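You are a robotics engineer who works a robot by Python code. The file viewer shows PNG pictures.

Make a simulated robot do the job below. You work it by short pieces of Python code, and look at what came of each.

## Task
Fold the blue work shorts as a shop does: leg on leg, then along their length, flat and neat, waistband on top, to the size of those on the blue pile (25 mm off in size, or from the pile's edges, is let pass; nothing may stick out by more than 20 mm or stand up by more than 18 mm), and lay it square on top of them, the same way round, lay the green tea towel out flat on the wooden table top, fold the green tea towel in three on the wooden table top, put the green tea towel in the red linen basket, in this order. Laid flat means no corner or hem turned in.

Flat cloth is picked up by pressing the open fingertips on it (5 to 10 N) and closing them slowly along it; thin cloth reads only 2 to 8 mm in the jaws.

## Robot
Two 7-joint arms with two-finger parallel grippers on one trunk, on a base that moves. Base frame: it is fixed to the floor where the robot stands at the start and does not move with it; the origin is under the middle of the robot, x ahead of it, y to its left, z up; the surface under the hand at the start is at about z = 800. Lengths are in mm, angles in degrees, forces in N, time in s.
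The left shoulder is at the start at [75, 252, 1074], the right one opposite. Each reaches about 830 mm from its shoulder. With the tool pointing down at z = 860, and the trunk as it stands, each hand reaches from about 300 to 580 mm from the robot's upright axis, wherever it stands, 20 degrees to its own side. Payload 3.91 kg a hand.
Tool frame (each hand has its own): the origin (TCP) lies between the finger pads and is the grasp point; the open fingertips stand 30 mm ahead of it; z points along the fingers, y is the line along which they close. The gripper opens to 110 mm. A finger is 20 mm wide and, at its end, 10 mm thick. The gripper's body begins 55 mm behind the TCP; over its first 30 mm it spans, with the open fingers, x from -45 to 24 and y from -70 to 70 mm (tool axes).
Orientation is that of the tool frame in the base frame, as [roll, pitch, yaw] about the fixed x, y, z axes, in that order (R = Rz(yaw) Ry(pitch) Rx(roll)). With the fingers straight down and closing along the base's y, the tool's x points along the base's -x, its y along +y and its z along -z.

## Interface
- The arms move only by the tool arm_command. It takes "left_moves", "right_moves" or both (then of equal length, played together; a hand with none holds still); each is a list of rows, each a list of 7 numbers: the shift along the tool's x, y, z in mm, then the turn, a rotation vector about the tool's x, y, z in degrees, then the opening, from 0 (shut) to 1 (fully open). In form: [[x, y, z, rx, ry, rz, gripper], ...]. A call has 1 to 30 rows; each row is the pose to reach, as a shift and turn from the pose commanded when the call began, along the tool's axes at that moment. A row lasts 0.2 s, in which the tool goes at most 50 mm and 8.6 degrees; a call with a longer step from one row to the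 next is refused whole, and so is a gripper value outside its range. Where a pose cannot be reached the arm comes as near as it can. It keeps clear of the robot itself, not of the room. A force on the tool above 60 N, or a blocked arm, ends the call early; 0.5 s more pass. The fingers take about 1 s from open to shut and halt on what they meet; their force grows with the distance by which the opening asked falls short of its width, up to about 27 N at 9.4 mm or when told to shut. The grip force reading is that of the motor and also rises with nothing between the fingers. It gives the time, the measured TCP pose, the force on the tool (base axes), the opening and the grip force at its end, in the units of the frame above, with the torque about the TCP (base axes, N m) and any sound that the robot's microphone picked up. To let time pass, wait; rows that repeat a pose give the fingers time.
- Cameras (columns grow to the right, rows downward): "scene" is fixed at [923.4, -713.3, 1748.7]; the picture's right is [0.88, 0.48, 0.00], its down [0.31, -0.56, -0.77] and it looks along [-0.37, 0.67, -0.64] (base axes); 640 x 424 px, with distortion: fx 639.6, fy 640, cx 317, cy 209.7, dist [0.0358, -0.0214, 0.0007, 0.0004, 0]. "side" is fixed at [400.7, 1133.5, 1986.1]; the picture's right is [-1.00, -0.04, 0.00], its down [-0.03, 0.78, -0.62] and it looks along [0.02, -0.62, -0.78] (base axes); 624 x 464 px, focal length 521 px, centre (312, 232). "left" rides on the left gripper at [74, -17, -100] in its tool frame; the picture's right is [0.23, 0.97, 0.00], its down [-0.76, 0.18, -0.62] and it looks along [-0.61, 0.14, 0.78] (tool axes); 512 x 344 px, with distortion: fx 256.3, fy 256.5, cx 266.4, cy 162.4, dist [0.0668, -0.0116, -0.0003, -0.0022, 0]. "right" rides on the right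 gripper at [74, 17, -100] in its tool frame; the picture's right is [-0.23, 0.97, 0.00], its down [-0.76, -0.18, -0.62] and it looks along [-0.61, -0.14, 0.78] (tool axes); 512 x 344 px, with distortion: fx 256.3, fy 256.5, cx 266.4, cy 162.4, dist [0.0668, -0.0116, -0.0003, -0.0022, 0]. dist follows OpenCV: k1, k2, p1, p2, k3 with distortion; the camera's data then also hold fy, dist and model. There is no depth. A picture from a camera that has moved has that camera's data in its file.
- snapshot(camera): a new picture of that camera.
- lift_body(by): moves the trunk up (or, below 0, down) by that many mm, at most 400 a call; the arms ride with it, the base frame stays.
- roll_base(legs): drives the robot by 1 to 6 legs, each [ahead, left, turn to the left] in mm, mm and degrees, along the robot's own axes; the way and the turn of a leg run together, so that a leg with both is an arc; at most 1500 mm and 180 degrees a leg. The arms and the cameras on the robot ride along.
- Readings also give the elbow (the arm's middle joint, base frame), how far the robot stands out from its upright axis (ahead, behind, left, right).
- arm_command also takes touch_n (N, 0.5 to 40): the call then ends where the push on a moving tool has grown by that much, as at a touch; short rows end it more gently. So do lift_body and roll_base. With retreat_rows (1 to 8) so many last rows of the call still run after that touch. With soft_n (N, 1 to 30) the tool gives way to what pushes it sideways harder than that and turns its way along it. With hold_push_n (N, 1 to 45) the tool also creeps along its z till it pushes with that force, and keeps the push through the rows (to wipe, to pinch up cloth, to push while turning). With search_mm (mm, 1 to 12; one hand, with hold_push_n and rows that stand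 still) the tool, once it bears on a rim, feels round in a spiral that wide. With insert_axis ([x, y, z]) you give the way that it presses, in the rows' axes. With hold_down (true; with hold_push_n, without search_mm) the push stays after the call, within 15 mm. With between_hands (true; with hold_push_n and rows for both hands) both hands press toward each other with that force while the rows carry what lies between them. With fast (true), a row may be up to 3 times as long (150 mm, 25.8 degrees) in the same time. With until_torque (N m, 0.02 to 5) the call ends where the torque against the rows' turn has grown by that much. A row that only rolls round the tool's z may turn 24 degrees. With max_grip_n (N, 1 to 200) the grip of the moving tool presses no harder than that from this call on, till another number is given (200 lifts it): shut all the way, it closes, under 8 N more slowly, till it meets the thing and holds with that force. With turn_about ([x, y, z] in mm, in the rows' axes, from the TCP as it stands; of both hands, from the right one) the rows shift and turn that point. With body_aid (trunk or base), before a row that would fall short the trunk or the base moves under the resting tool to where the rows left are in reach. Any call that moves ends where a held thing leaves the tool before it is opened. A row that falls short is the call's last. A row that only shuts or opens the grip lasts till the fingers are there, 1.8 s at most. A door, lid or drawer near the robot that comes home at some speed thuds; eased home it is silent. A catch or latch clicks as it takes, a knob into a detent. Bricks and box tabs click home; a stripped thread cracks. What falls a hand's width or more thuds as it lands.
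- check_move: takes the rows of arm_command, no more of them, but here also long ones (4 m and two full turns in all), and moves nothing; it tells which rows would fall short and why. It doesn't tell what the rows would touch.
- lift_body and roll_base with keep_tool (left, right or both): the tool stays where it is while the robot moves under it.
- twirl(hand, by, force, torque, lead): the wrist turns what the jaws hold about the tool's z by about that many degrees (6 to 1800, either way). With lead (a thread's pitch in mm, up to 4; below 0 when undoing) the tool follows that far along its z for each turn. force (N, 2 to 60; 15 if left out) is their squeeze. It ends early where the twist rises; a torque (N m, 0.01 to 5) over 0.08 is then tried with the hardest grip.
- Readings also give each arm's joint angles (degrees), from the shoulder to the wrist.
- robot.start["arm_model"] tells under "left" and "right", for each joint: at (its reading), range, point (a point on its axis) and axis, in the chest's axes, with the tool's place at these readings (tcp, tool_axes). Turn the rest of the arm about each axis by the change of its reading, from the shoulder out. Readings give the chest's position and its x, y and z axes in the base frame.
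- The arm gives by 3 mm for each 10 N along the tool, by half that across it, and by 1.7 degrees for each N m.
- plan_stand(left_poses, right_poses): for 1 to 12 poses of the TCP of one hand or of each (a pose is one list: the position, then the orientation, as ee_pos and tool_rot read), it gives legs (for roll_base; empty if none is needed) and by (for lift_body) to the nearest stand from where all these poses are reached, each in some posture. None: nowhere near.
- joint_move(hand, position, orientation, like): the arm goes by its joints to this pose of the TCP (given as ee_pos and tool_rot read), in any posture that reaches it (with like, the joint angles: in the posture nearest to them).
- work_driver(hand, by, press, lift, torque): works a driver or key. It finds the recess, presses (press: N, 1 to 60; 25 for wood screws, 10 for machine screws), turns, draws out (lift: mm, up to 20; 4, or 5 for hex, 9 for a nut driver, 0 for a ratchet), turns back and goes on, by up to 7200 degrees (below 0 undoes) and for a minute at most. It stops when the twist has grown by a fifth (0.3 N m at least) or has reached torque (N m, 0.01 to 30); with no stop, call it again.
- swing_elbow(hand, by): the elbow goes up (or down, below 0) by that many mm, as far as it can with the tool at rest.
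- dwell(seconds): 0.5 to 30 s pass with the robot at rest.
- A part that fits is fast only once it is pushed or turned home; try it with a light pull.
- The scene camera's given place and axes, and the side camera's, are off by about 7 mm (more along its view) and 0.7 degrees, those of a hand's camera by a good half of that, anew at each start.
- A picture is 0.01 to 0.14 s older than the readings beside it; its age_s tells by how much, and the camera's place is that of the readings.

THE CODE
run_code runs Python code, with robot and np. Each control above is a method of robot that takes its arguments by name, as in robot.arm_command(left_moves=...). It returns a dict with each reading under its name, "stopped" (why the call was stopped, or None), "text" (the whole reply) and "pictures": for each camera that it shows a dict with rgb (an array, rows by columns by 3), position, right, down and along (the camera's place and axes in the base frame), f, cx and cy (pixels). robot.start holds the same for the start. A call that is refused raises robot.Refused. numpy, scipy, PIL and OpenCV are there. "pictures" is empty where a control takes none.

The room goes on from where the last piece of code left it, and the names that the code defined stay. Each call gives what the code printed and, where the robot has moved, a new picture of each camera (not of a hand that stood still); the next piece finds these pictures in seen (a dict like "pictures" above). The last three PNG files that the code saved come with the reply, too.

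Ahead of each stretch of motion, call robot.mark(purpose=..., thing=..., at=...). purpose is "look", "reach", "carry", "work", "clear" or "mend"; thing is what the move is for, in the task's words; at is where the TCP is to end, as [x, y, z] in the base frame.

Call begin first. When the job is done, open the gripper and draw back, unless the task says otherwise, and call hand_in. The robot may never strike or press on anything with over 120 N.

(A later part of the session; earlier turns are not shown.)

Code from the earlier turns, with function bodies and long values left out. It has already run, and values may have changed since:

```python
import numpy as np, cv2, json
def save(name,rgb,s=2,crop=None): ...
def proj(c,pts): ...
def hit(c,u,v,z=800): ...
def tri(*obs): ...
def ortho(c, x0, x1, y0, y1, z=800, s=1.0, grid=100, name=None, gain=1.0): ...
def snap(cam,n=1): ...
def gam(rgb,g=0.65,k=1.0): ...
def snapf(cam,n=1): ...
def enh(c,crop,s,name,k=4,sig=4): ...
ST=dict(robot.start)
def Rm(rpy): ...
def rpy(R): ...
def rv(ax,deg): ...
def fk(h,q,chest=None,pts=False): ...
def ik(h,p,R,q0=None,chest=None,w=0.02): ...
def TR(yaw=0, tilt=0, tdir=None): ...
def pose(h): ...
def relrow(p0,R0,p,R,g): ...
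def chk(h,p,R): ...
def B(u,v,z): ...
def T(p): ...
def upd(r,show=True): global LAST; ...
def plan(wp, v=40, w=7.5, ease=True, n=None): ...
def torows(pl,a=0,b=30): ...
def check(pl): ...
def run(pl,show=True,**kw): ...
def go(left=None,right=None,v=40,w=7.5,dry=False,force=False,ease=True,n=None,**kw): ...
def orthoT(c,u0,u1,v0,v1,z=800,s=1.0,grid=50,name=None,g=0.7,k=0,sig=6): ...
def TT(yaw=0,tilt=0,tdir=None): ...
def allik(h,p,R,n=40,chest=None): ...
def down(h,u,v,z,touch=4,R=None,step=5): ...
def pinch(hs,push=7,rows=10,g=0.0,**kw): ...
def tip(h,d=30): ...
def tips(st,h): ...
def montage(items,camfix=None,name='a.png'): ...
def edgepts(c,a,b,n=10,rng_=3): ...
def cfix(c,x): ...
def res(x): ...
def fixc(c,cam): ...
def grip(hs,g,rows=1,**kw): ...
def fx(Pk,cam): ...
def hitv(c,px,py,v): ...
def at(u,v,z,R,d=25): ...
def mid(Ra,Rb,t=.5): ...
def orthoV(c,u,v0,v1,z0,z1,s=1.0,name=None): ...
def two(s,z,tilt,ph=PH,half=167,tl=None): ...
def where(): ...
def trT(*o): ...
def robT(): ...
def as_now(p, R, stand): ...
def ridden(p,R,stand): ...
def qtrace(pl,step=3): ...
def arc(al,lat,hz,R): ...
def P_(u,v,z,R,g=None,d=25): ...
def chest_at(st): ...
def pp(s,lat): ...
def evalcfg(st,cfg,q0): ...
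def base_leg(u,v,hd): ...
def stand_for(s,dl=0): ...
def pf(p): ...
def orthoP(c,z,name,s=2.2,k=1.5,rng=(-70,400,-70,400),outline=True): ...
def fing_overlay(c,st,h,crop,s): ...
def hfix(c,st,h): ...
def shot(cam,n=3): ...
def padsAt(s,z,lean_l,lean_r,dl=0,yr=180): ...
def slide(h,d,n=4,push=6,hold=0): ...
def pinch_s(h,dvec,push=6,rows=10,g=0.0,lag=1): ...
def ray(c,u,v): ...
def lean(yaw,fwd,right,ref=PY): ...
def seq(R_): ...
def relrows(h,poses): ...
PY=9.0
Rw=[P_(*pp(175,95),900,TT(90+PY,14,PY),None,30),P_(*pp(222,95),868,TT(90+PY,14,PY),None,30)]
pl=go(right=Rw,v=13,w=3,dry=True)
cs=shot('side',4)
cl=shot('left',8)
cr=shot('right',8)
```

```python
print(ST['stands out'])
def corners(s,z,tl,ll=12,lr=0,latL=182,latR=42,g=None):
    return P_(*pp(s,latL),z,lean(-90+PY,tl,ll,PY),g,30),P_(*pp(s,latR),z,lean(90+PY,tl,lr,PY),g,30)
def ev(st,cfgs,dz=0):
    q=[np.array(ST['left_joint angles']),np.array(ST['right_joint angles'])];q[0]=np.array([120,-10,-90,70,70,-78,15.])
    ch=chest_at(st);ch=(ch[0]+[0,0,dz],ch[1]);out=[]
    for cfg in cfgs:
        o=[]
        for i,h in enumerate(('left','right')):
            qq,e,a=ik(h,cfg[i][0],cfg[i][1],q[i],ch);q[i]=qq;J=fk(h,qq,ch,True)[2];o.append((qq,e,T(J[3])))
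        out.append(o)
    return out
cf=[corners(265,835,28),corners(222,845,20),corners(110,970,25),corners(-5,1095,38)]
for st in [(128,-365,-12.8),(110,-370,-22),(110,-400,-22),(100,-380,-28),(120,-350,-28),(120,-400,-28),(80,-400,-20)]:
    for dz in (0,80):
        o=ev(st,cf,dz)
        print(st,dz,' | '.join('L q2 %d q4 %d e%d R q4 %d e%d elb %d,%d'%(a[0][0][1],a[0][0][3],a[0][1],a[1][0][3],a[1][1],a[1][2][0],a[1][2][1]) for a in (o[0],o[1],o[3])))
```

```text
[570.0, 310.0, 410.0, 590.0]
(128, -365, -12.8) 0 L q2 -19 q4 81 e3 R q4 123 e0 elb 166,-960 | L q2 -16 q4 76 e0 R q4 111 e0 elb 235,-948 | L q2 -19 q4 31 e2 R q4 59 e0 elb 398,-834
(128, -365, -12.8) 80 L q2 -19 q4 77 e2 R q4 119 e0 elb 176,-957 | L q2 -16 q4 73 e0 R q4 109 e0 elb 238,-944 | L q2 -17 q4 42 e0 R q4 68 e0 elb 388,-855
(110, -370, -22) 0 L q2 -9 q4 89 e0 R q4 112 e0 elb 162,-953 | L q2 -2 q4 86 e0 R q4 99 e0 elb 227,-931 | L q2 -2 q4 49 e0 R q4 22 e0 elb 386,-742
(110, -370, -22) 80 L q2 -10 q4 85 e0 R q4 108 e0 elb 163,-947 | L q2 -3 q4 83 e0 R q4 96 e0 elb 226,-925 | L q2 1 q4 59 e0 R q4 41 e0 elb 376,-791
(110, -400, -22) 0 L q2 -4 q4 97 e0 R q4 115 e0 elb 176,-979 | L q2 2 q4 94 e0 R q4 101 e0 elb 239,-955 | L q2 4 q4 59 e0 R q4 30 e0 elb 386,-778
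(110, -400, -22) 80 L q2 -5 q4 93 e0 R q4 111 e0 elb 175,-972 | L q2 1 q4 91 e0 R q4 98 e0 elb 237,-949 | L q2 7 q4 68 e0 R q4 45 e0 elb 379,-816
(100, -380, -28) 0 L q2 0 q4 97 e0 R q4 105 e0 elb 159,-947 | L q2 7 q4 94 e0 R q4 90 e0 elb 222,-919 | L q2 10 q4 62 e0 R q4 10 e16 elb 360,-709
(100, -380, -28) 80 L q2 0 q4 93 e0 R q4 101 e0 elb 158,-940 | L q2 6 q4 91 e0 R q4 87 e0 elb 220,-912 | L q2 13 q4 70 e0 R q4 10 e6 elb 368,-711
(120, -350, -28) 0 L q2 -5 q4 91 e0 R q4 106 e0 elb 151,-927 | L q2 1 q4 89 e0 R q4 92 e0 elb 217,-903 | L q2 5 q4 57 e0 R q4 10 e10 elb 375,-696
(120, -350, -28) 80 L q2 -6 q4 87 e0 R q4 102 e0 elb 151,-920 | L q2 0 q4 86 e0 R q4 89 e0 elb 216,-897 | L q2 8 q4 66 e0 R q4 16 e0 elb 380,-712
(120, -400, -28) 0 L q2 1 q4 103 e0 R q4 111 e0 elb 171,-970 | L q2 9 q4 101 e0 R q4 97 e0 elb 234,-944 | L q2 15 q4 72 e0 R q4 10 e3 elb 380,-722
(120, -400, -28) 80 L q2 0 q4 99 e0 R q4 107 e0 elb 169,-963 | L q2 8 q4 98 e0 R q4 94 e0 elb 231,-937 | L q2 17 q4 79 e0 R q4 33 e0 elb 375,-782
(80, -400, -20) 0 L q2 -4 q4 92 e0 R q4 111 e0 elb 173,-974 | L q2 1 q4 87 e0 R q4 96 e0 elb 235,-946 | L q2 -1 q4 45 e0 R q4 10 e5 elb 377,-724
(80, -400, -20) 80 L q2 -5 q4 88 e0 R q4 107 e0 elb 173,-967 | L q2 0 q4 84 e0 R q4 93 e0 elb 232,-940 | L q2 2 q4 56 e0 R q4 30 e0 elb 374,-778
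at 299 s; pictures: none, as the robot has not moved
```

```python
Rw=[P_(*pp(290,100),858,TT(90+PY,20,PY),None,30),P_(*pp(300,100),846,TT(90+PY,22,PY),None,30)]
pl=go(right=Rw,v=12,w=3,dry=True);qtrace(pl)
robot.mark(purpose='mend',thing='blue work shorts',at=[float(x) for x in Rw[-1][0]])
go(right=Rw,v=12,w=3);where()
cl=shot('left',5);enh(cl,(60,0,460,260),2.7,'a.png',k=2,sig=5)
orthoP(cl,845,'b.png',s=2.4,rng=(-50,370,-40,340))
cr=shot('right',4);enh(cr,(0,0,512,260),2.1,'c.png',k=2.5,sig=6)
```

```text
rows 9 CHECK: every row is in reach
r 0 [113.  60. -78. 115.  80. -84. -57.] 0.0 0.0 elb [ 270. -935. 1051.]
r 3 [112.  66. -78. 123.  79. -81. -55.] 0.0 0.0 elb [ 234. -947. 1052.]
r 6 [109.  74. -79. 132.  75. -75. -53.] 0.0 0.0 elb [ 190. -956. 1053.]
r 8 [108.  76. -80. 134.  72. -72. -53.] 0.0 0.0 elb [ 176. -958. 1052.]
t=300.8 stop=None
  l uvz=[ 615.2 -473.   998.7] rot=[177.8, 18.0, 104.7] F=[0.4, 0.0, -0.8] gap=107.6 gf=0.1 q=[144, 22, -99, 100, 106, -68, 5]
  r uvz=[ 488.1 -753.8  873.8] rot=[-158.3, 0.4, -71.2] F=[0.9, 0.6, 0.2] gap=9.6 gf=25.3 q=[106, 76, -78, 133, 73, -72, -53]
   right joints allow a turn about the tool's z of: [220.0, -120.0]
robot uv [ 128. -365.] hd -12.8 chest [ 184. -377. 1083.] elbows [ 569. -108. 1189.] [ 177. -958. 1050.] [-337.0, 177.0]
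at 301 s; pictures: scene, right, side, a.png, b.png, c.png
```

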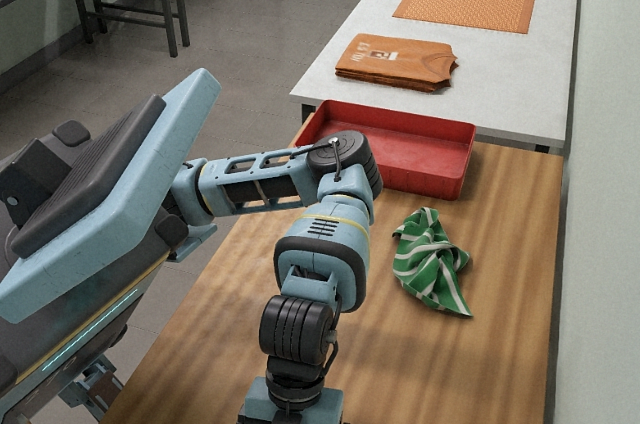

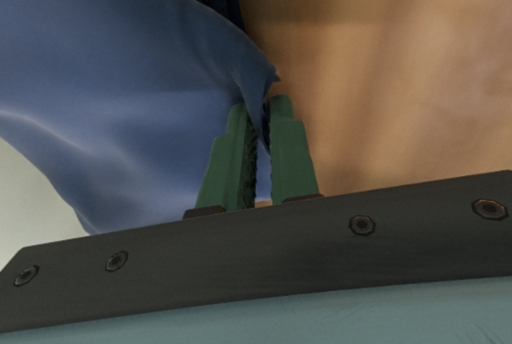

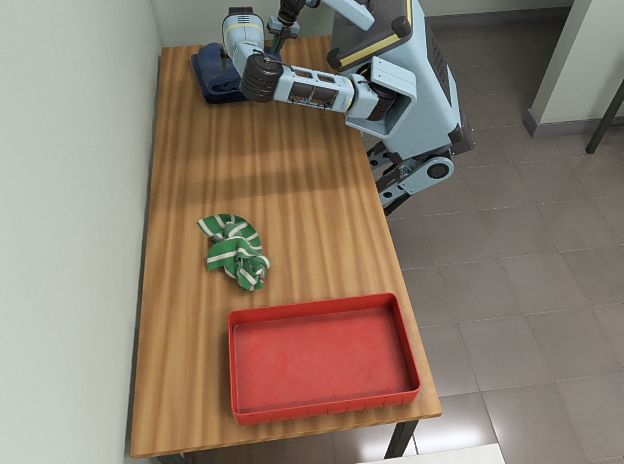

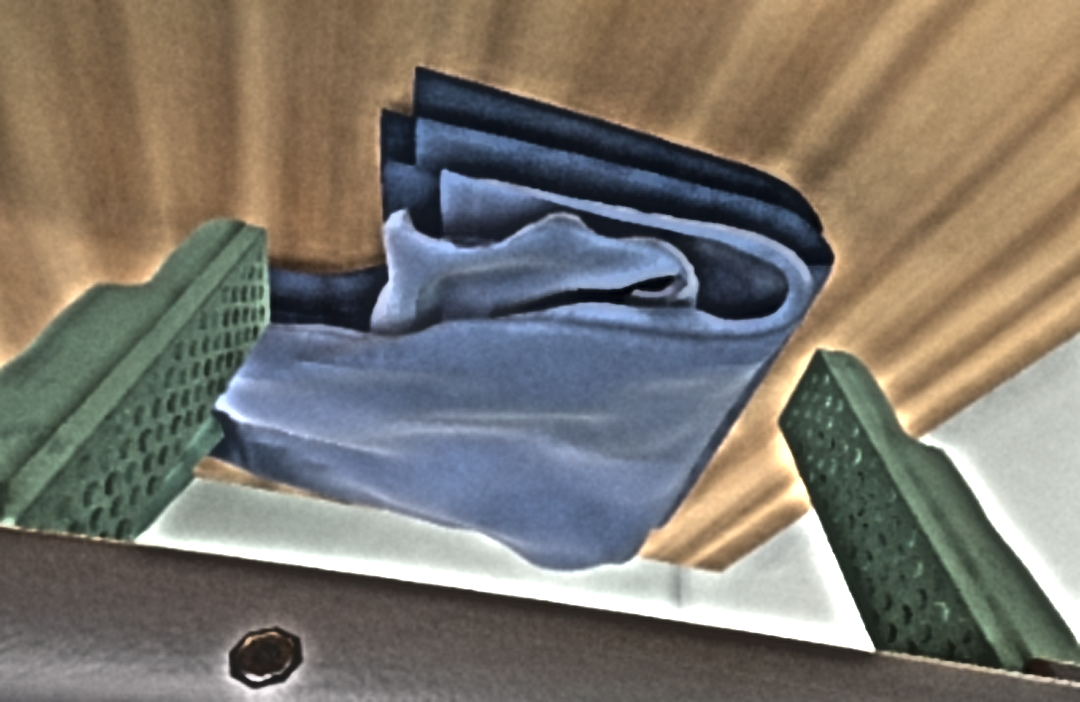

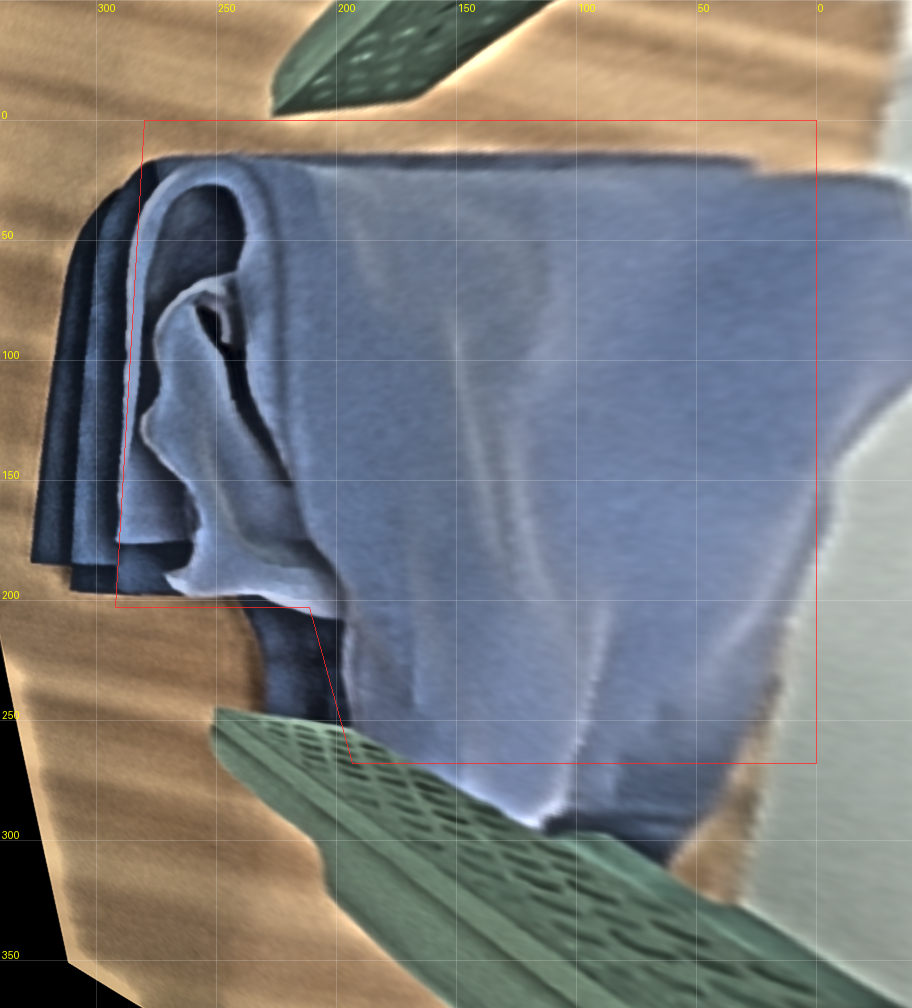

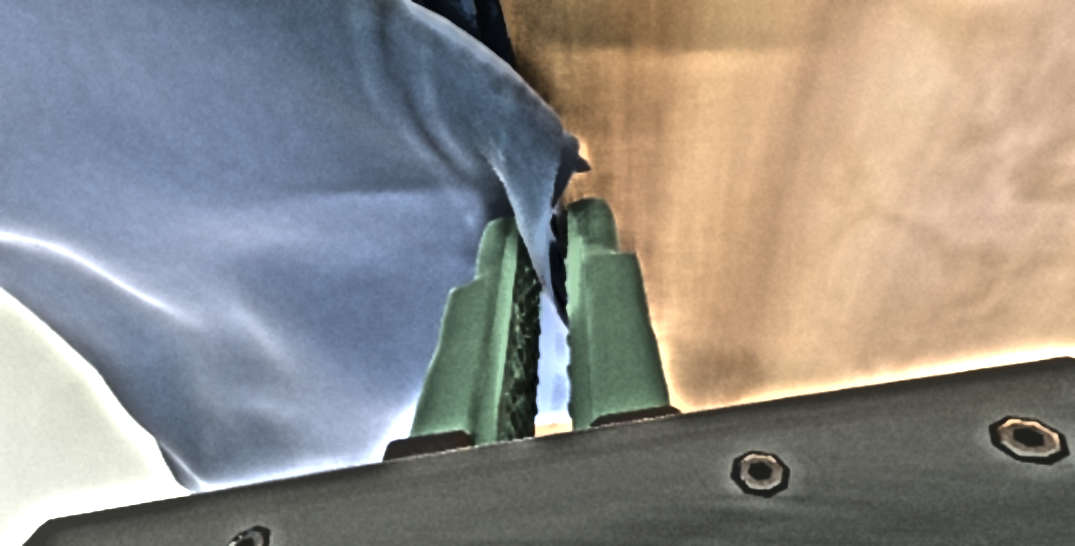

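```python
Rt=TT(90+PY+4,20,PY)
Rw=[P_(*pp(312,100),848,TT(90+PY,20,PY),0.35,30),P_(*pp(325,104),900,TT(90+PY+2,20,PY),0.45,30),P_(*pp(305,116),960,TT(90+PY+8,14,PY+8),0.45,30)]
robot.mark(purpose='clear',thing='blue work shorts',at=[float(x) for x in Rw[-1][0]])
go(right=Rw,v=20,w=4);where()
cr=shot('right',4);orthoP(cr,835,'b.png',s=2.4,rng=(-50,400,-60,320))
enh(cr,(0,0,512,260),2.1,'c.png',k=2.5,sig=6)
st2=(110,-366,-21)
print([pf(ridden(tip(h),np.eye(3),st2)[0]) for h in ('left','right')], T(ridden(np.array(ST['right_elbow']),np.eye(3),st2)[0]))
```

```text
t=303.0 stop=None
  l uvz=[ 615.  -473.2  998.7] rot=[177.8, 18.0, 104.7] F=[0.3, -0.1, -0.8] gap=107.6 gf=0.0 q=[144, 22, -99, 100, 106, -68, 5]
  r uvz=[ 482.9 -739.1  989.3] rot=[-165.7, -0.3, -63.2] F=[-0.1, 0.3, 0.5] gap=48.0 gf=0.0 q=[122, 69, -70, 128, 95, -94, -60]
   right joints allow a turn about the tool's z of: [230.0, -110.0]
robot uv [ 128. -365.] hd -12.8 chest [ 183. -377. 1084.] elbows [ 569. -108. 1189.] [ 220. -952. 1084.] [-337.0, 177.0]
[array([191., 285., 970.]), array([388.,  79., 960.])] [ 117.15946861 -960.05615224 1084.2       ]
at 303 s; pictures: scene, right, side, b.png, c.png
```

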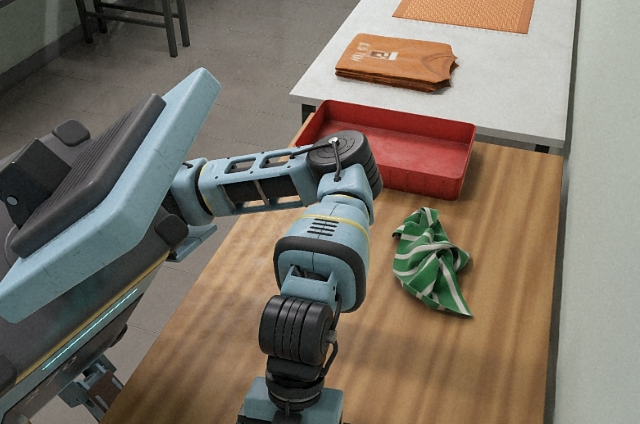

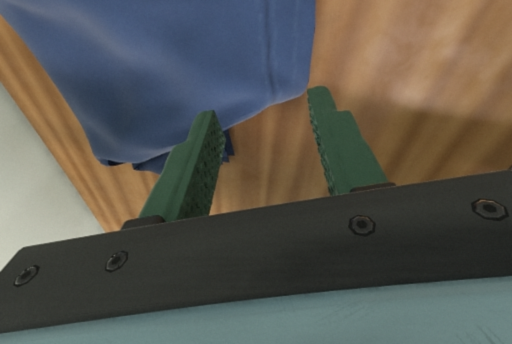

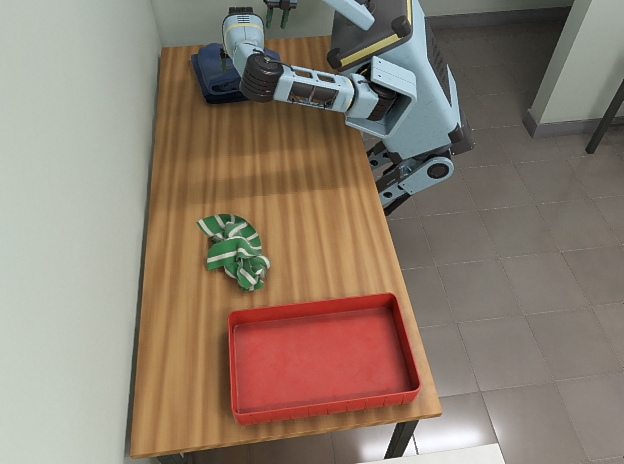

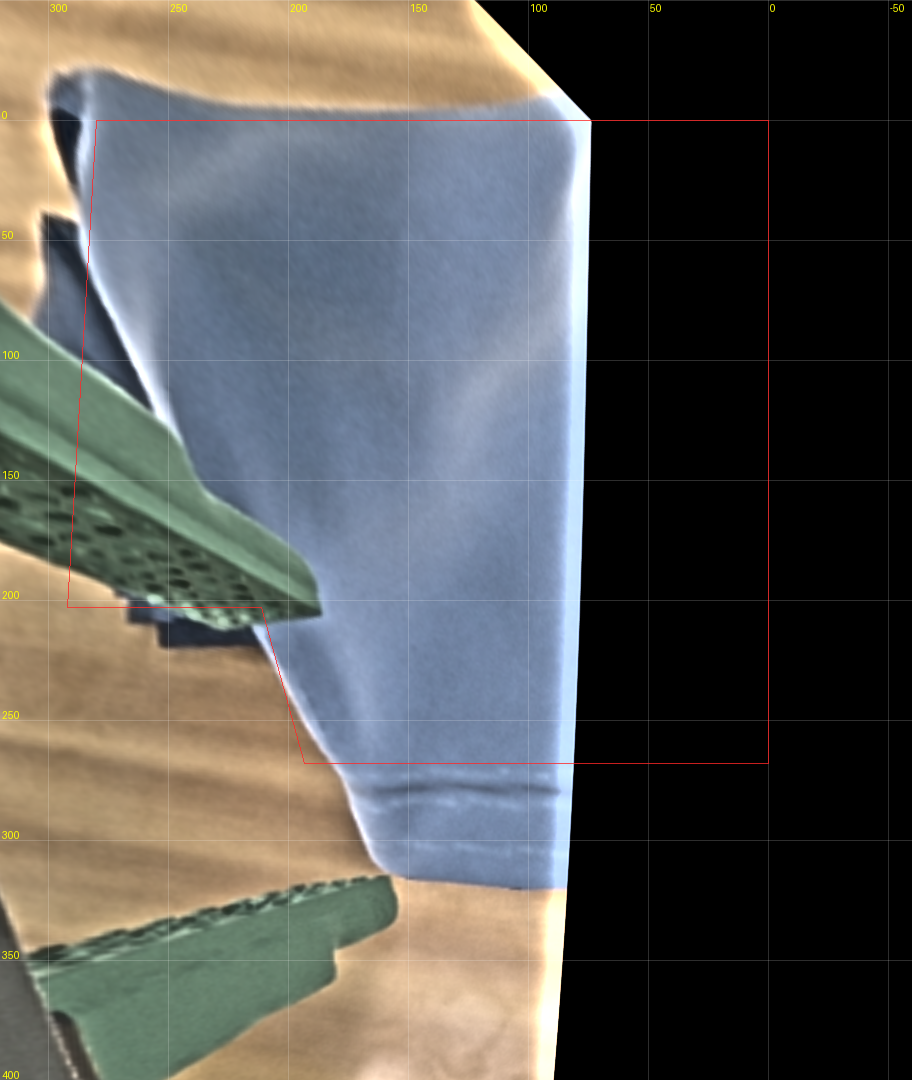

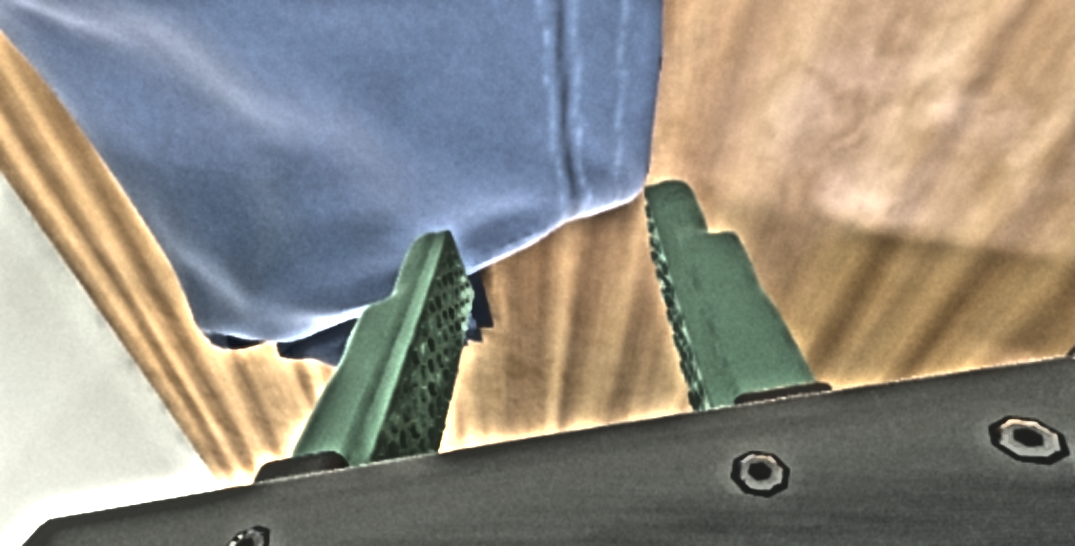

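```python
st2=(105,-360,-21)
Lc,Rc=corners(345,885,30,ll=14,lr=4,latL=178,latR=45,g=0.5)
robot.mark(purpose='reach',thing='blue work shorts',at=[float(x) for x in Rc[0]])
o=ev(st2,[(Lc,Rc),corners(295,825,28,14,4,165,45)]);print([[(a[0].round(0),a[2].round(0)) for a in b] for b in o])
for cfg in [(Lc,Rc),corners(295,825,28,14,4,165,45)]:
    w={h:[as_now(c[0],c[1],st2)+(0.5,)] for h,c in zip(('left','right'),cfg)}
    print(check(plan(w))[:200])
```

```text
[[(array([126., -20., -94.,  88.,  63., -98.,  47.]), array([ 496., -392., 1094.])), (array([109.,  75., -76., 129.,  72., -68., -64.]), array([  77., -956., 1057.]))], [(array([120., -16., -99.,  83.,  59., -89.,  42.]), array([ 513., -376., 1062.])), (array([105.,  65., -80., 119.,  65., -65., -62.]), array([ 135., -950., 1031.]))]]
left hand would fall short: row 6, 7 (row 6: the arm would meet the robot's body; short by 19.0 mm and 3.0 degrees; the last pose is in reach with the trunk moved by 100.0 mm; with body_aid the robot 
every row is in reach
at 303 s; pictures: scene, side
```

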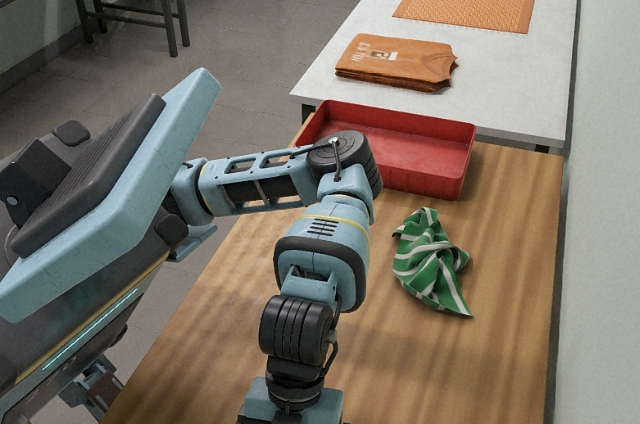

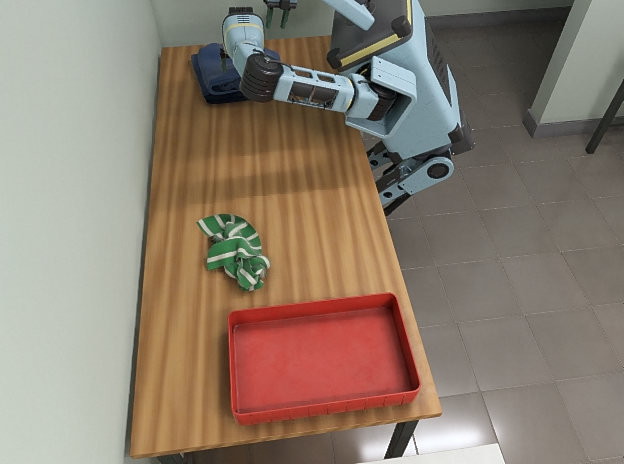

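```python
cf=[corners(335,880,28,16,4,180,45),corners(295,825,28,14,4,165,45),corners(222,845,20,12,0,182,42),corners(-5,1095,45,12,0,182,42)]
for st,dz in [((108,-372,-25),60),((108,-372,-25),100),((112,-375,-27),90),((115,-380,-26),100),((100,-380,-24),100)]:
    o=ev(st,cf,dz)
    print(st,dz,' | '.join('L q2 %d q4 %d e%d R q4 %d e%d elb %d,%d'%(a[0][0][1],a[0][0][3],a[0][1],a[1][0][3],a[1][1],a[1][2][0],a[1][2][1]) for a in o))
    w={h:[as_now(c[i][0]-[0,0,dz],c[i][1],st)+(0.5,) for c in cf] for i,h in enumerate(('left','right'))}
    print('    ',check(plan(w))[:160])
```

```text
(108, -372, -25) 60 L q2 -11 q4 96 e0 R q4 123 e0 elb 97,-961 | L q2 -10 q4 87 e0 R q4 114 e0 elb 136,-949 | L q2 1 q4 88 e0 R q4 93 e0 elb 222,-919 | L q2 6 q4 68 e0 R q4 43 e0 elb 358,-796
     every row is in reach
(108, -372, -25) 100 L q2 -11 q4 94 e0 R q4 121 e0 elb 98,-958 | L q2 -11 q4 84 e0 R q4 111 e0 elb 138,-944 | L q2 0 q4 85 e0 R q4 91 e0 elb 222,-914 | L q2 7 q4 70 e0 R q4 47 e0 elb 354,-805
     every row is in reach
(112, -375, -27) 90 L q2 -9 q4 97 e0 R q4 121 e0 elb 97,-959 | L q2 -8 q4 88 e0 R q4 111 e0 elb 136,-945 | L q2 3 q4 90 e0 R q4 90 e0 elb 221,-914 | L q2 11 q4 74 e0 R q4 43 e0 elb 355,-797
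     every row is in reach
(115, -380, -26) 100 L q2 -10 q4 97 e0 R q4 123 e0 elb 101,-965 | L q2 -9 q4 88 e0 R q4 112 e0 elb 141,-951 | L q2 2 q4 89 e0 R q4 92 e0 elb 224,-921 | L q2 10 q4 75 e0 R q4 49 e0 elb 356,-815
     every row is in reach
(100, -380, -24) 100 L q2 -11 q4 95 e0 R q4 122 e0 elb 102,-966 | L q2 -10 q4 85 e0 R q4 111 e0 elb 141,-951 | L q2 0 q4 85 e0 R q4 91 e0 elb 224,-920 | L q2 6 q4 69 e0 R q4 46 e0 elb 355,-808
     every row is in reach
at 303 s; pictures: scene, side
```

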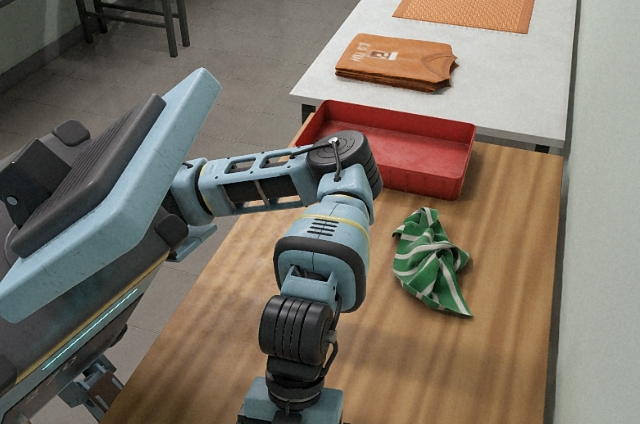

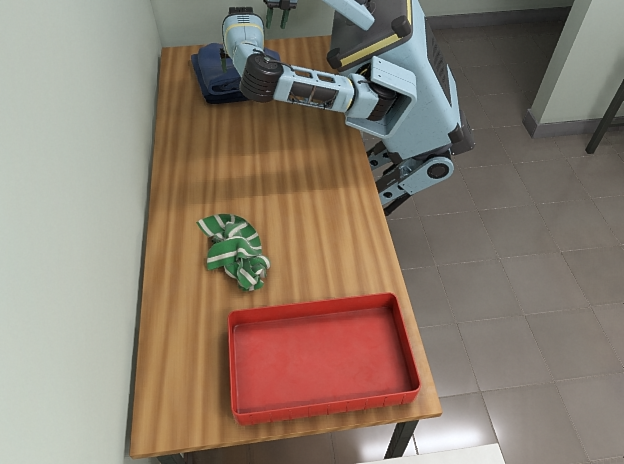

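```python
st2=(107,-364,-25)
Lc,Rc=corners(338,885,28,16,4,182,45,0.5)
robot.mark(purpose='reach',thing='blue work shorts',at=[float(x) for x in Rc[0]])
upd(robot.roll_base(legs=[base_leg(*st2)]));where()
go(left=[Lc],right=[Rc],v=30);where()
cl=shot('left',5);cr=shot('right',5)
enh(cl,(0,0,512,260),2.1,'a.png',k=2.5,sig=6)
enh(cr,(0,0,512,260),2.1,'c.png',k=2.5,sig=6)
print(pf(tip('left')),pf(tip('right')))
```

```text
t=304.5 stop=None
  l uvz=[ 559.8 -573.2  999.3] rot=[177.8, 18.0, 92.5] F=[0.0, -0.4, -0.5] gap=107.6 gf=0.1 q=[144, 22, -99, 100, 106, -68, 5]
  r uvz=[ 374.1 -805.3  989.2] rot=[-165.7, -0.3, -75.4] F=[-0.2, 0.2, 0.4] gap=48.0 gf=0.2 q=[122, 69, -70, 128, 95, -93, -60]
robot uv [ 102. -369.] hd -25.2 chest [ 158. -388. 1084.] elbows [ 592. -207. 1189.] [  72. -957. 1084.] [-337.0, 178.0]
t=307.5 stop=None
  l uvz=[ 433.5 -670.7  910.5] rot=[151.1, 15.5, 104.6] F=[0.5, 0.9, -0.9] gap=54.9 gf=0.1 q=[131, -13, -98, 96, 68, -93, 54]
  r uvz=[ 456.5 -812.5  912. ] rot=[-152.1, -3.9, -72.1] F=[-0.3, 0.5, 0.5] gap=53.9 gf=0.0 q=[110, 65, -75, 124, 73, -73, -65]
   left joints allow a turn about the tool's z of: [10.0, -130.0] | right joints allow a turn about the tool's z of: [240.0, -110.0]
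robot uv [ 102. -369.] hd -25.2 chest [ 159. -387. 1084.] elbows [ 522. -393. 1122.] [  94. -955. 1046.] [-337.0, 178.0]
[338. 183. 885.] [337.  45. 886.]
at 308 s; pictures: scene, right, left, side, a.png, c.png
```

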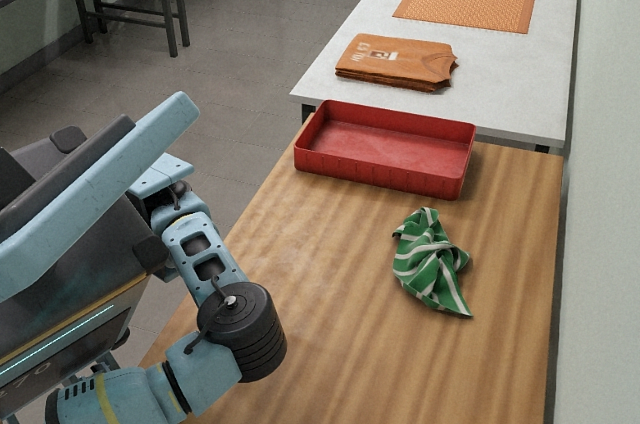

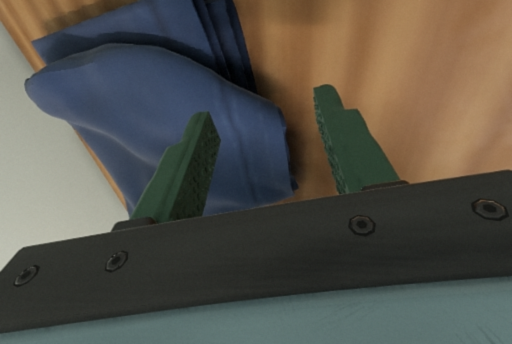

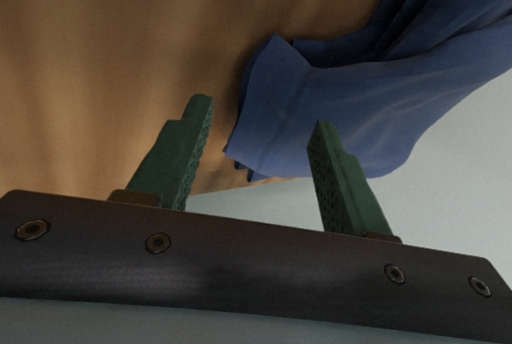

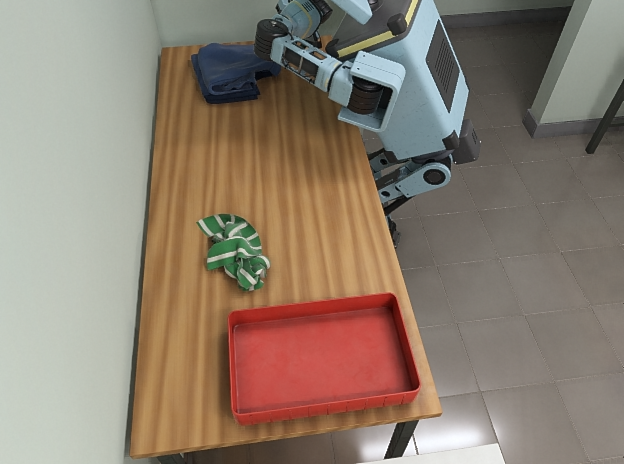

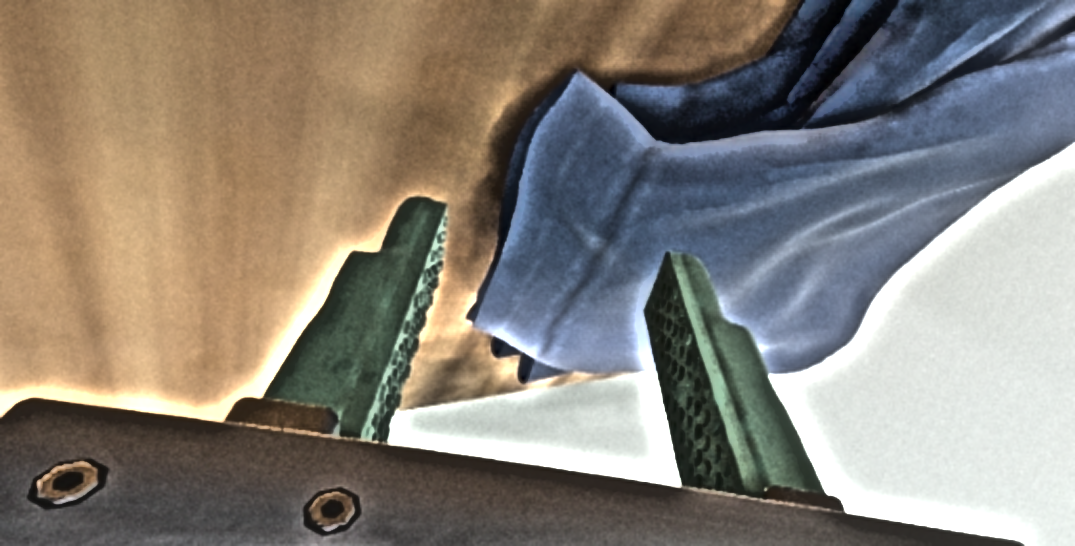

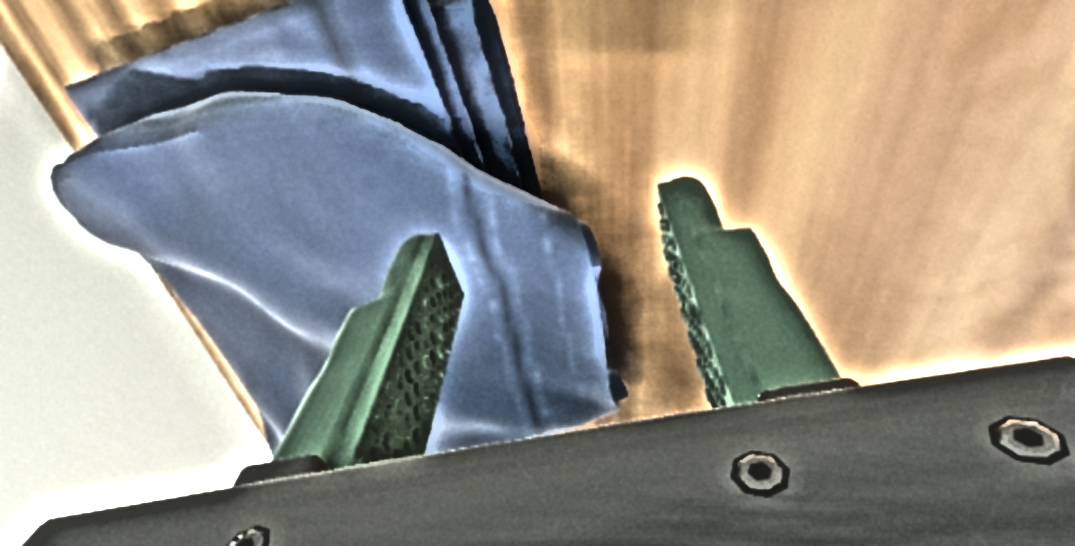

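```python
cs=shot('side',6)
for a,b in [((475/2.1,322/2.1),(590/2.1,230/2.1)),((578/2.1,72/2.1),(622/2.1,400/2.1))]:
    p,e=tri((cl,*a),(cr,*b));print(pf(p),e)
orthoP(cl,825,'a.png',s=2.4,rng=(0,400,-60,320))
orthoP(cr,825,'b.png',s=2.4,rng=(0,400,-60,320))
enh(cs,(175,25,305,120),8,'c.png',k=2,sig=4)
```

```text
[317.  69. 827.] [1.7, 1.7]
[295. 185. 802.] [4.5, 4.5]
at 308 s; pictures: a.png, b.png, c.png
```

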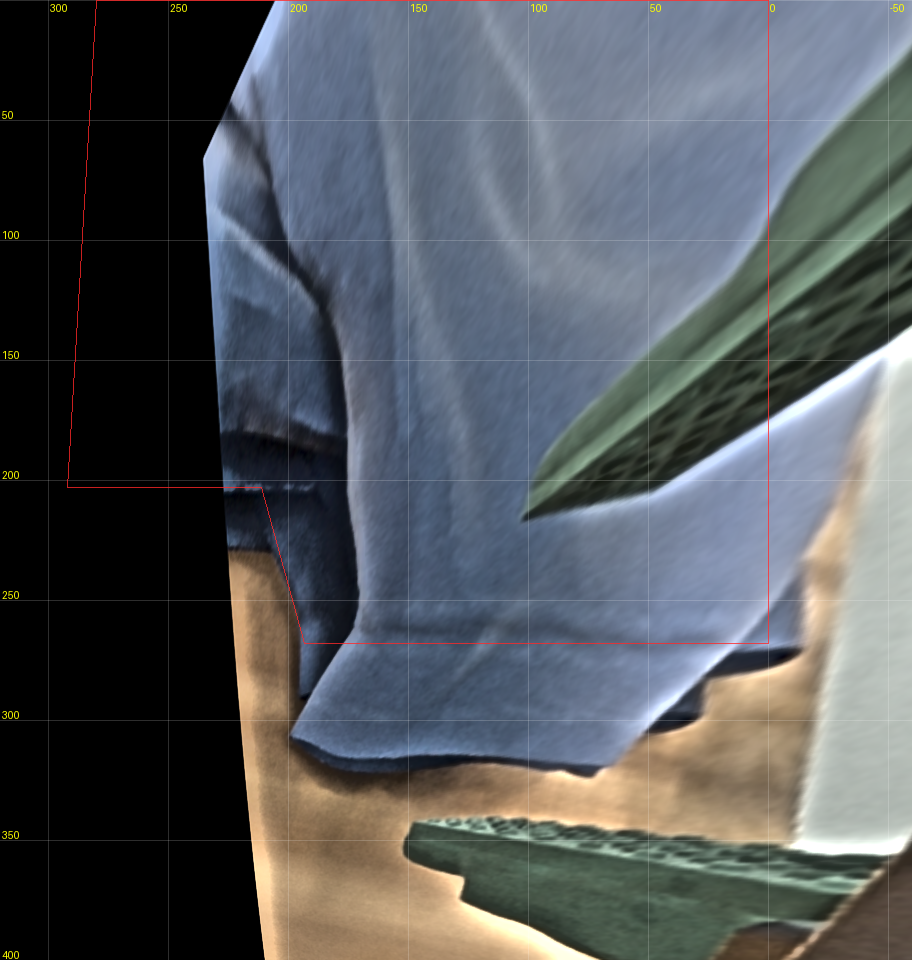

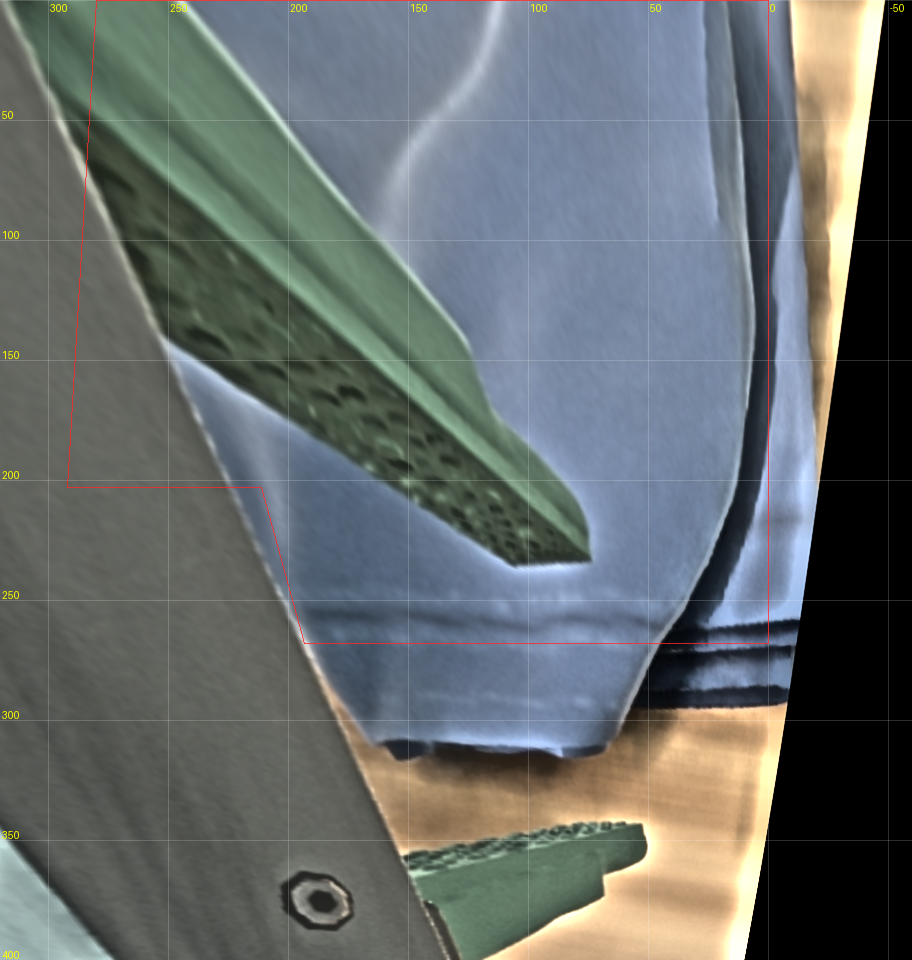

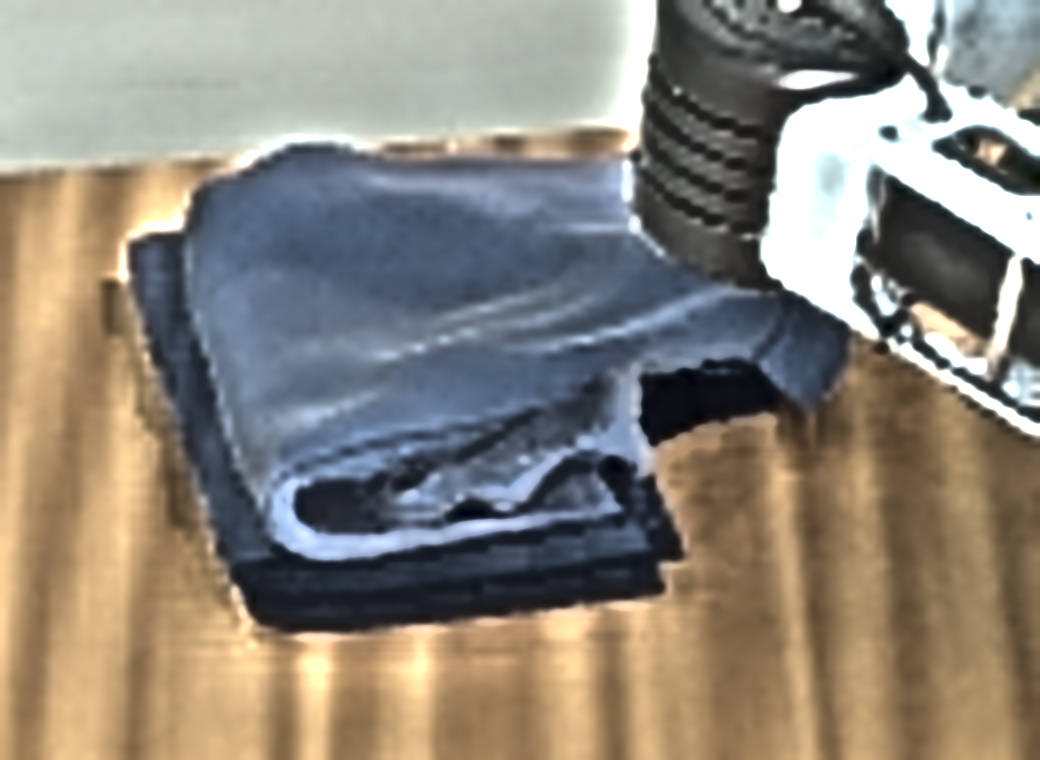

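```python
print(pf(tri((cl,578/2.1,72/2.1),(cs,175+810/8,25+405/8))[0]),tri((cl,578/2.1,72/2.1),(cs,175+810/8,25+405/8))[1])
print(pf(tri((cl,655/2.1,142/2.1),(cs,175+755/8,25+358/8))[0]))
enh(cl,(200,15,340,190),5.5,'a.png',k=2.5,sig=6)
def lowtip(h,s,lat,z,R,gap,g=None):
    # pose whose lower finger's inner tip edge is at this place
    y=R[:,1] if R[2,1]>0 else -R[:,1]
    return (B(*pp(s,lat),z)+y*gap/2-R[:,2]*30,R,(gap-1.4)/110+0.01 if g is None else g)
Rg=lean(-90+PY,34,14,PY)
Lw=[lowtip('left',335,166,830,Rg,48),lowtip('left',330,166,812,Rg,48),lowtip('left',312,166,812,Rg,48),lowtip('left',292,166,824,Rg,48)]
pl=go(left=Lw,v=15,dry=True);qtrace(pl)
```

```text
[288. 183. 802.] [1.2, 1.2]
[264. 174. 828.]
rows 9 CHECK: every row is in reach
l 0 [131. -13. -98.  96.  68. -92.  54.] 0.0 0.0 elb [ 521. -394. 1121.]
l 3 [ 129.  -16. -104.   90.   65.  -91.   53.] 0.0 0.0 elb [ 510. -408. 1104.]
l 6 [ 127.  -14. -107.   89.   62.  -88.   51.] 0.0 0.0 elb [ 522. -397. 1095.]
l 8 [ 128.  -12. -106.   89.   63.  -88.   49.] 0.0 0.0 elb [ 528. -390. 1102.]
at 308 s; pictures: scene, side, a.png
```

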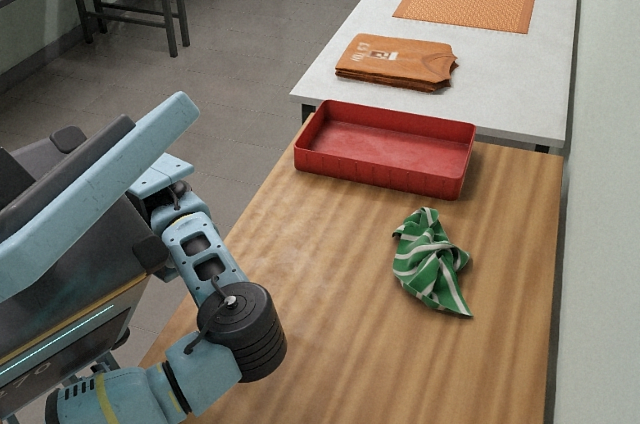

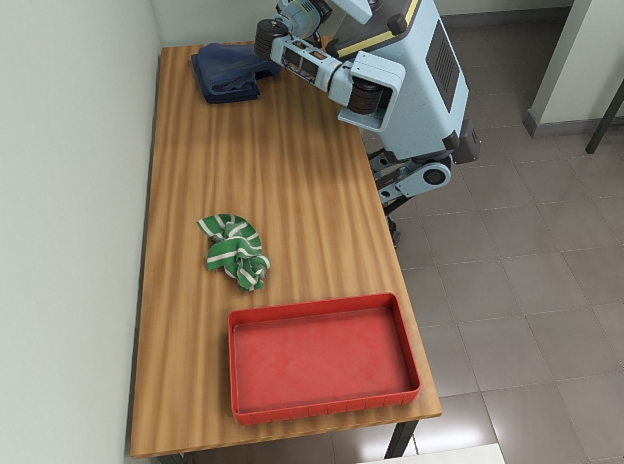

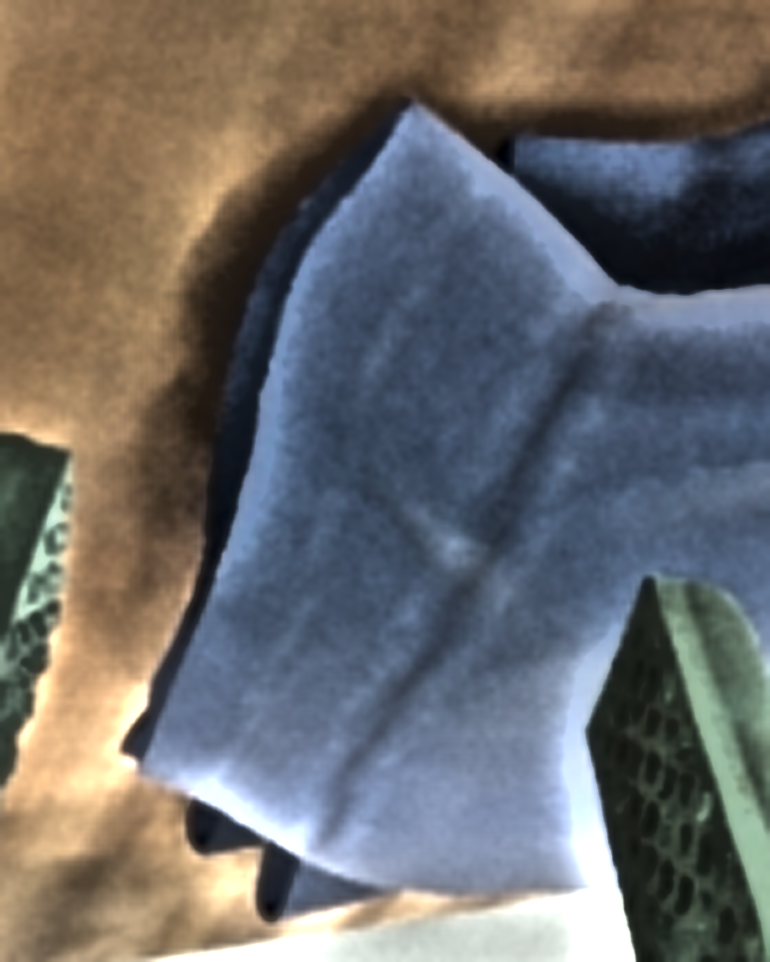

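```python
Rg=lean(-90+PY,38,20,PY)
Lw=[lowtip('left',345,152,835,Rg,50),lowtip('left',338,150,813,Rg,50)]
Rw=[P_(*pp(350,36),880,lean(90+PY,38,3,PY),None,30),P_(*pp(356,34),862,lean(90+PY,46,3,PY),None,30)]
pl=go(left=Lw+[lowtip('left',292,150,824,Rg,50)],right=Rw+Rw[-1:],v=15,dry=True);qtrace(pl)
```

```text
rows 10 CHECK: every row is in reach
l 0 [131. -13. -98.  96.  68. -92.  54.] 0.0 0.0 elb [ 520. -395. 1121.]
l 3 [ 130.  -19. -106.   91.   60.  -91.   57.] 0.0 0.0 elb [ 499. -417. 1107.]
l 6 [ 128.  -17. -109.   89.   57.  -88.   57.] 0.0 0.0 elb [ 507. -411. 1096.]
l 9 [ 129.  -14. -109.   90.   57.  -86.   54.] 0.0 0.0 elb [ 522. -396. 1104.]
r 0 [109.  66. -75. 124.  73. -71. -65.] 0.0 0.0 elb [  90. -955. 1046.]
r 3 [105.  73. -74. 128.  68. -59. -66.] 0.0 0.0 elb [  43. -955. 1045.]
r 6 [ 98.  79. -77. 131.  58. -44. -62.] 0.0 0.0 elb [   9. -951. 1043.]
r 9 [ 98.  79. -77. 131.  58. -44. -62.] 0.0 0.0 elb [   9. -951. 1043.]
at 308 s; pictures: scene, side
```

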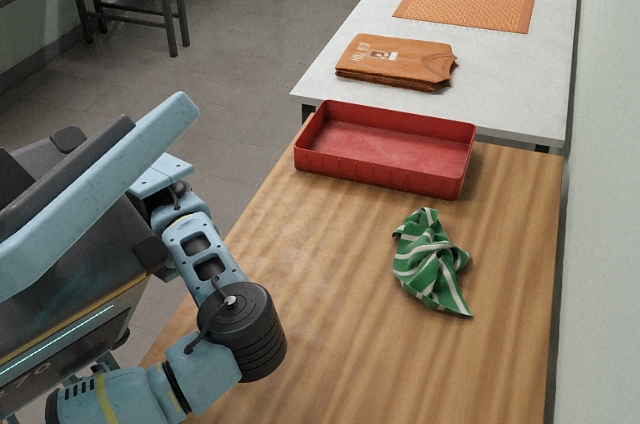

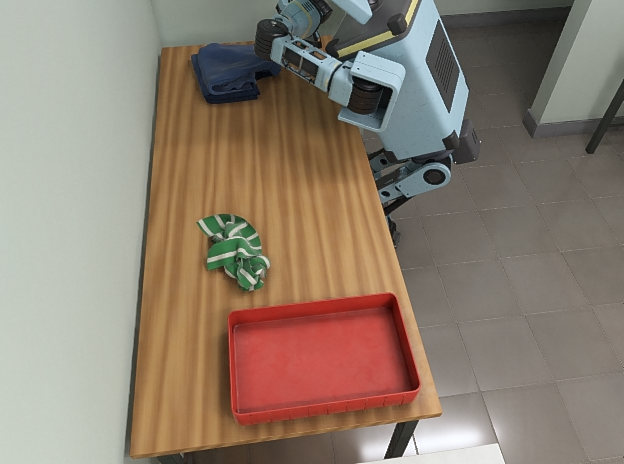

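```python
Lw=[lowtip('left',345,152,838,Rg,50),lowtip('left',340,150,819,Rg,50)]
robot.mark(purpose='reach',thing='blue work shorts',at=[float(x) for x in Lw[-1][0]])
go(left=Lw,right=Rw,v=14,w=4);where()
cl=shot('left',8);cr=shot('right',8)
enh(cl,(130,0,400,200),4,'a.png',k=2.5,sig=6)
enh(cr,(130,0,400,210),4,'c.png',k=2.5,sig=6)
```

```text
t=310.6 stop=None
  l uvz=[ 450.7 -696.9  855.4] rot=[140.6, 18.3, 102.2] F=[0.6, 1.0, -1.0] gap=50.2 gf=0.0 q=[115, -16, -98, 89, 44, -100, 49]
  r uvz=[ 432.2 -827.7  882. ] rot=[-133.7, -2.8, -72.6] F=[-0.3, 0.5, 0.2] gap=53.9 gf=0.1 q=[97, 79, -76, 131, 57, -44, -62]
   left joints allow a turn about the tool's z of: [0.0, -150.0] | right joints allow a turn about the tool's z of: [240.0, -110.0]
robot uv [ 102. -369.] hd -25.2 chest [ 159. -387. 1084.] elbows [ 508. -408. 1033.] [   9. -950. 1042.] [-337.0, 178.0]
at 311 s; pictures: scene, right, left, side, a.png, c.png
```

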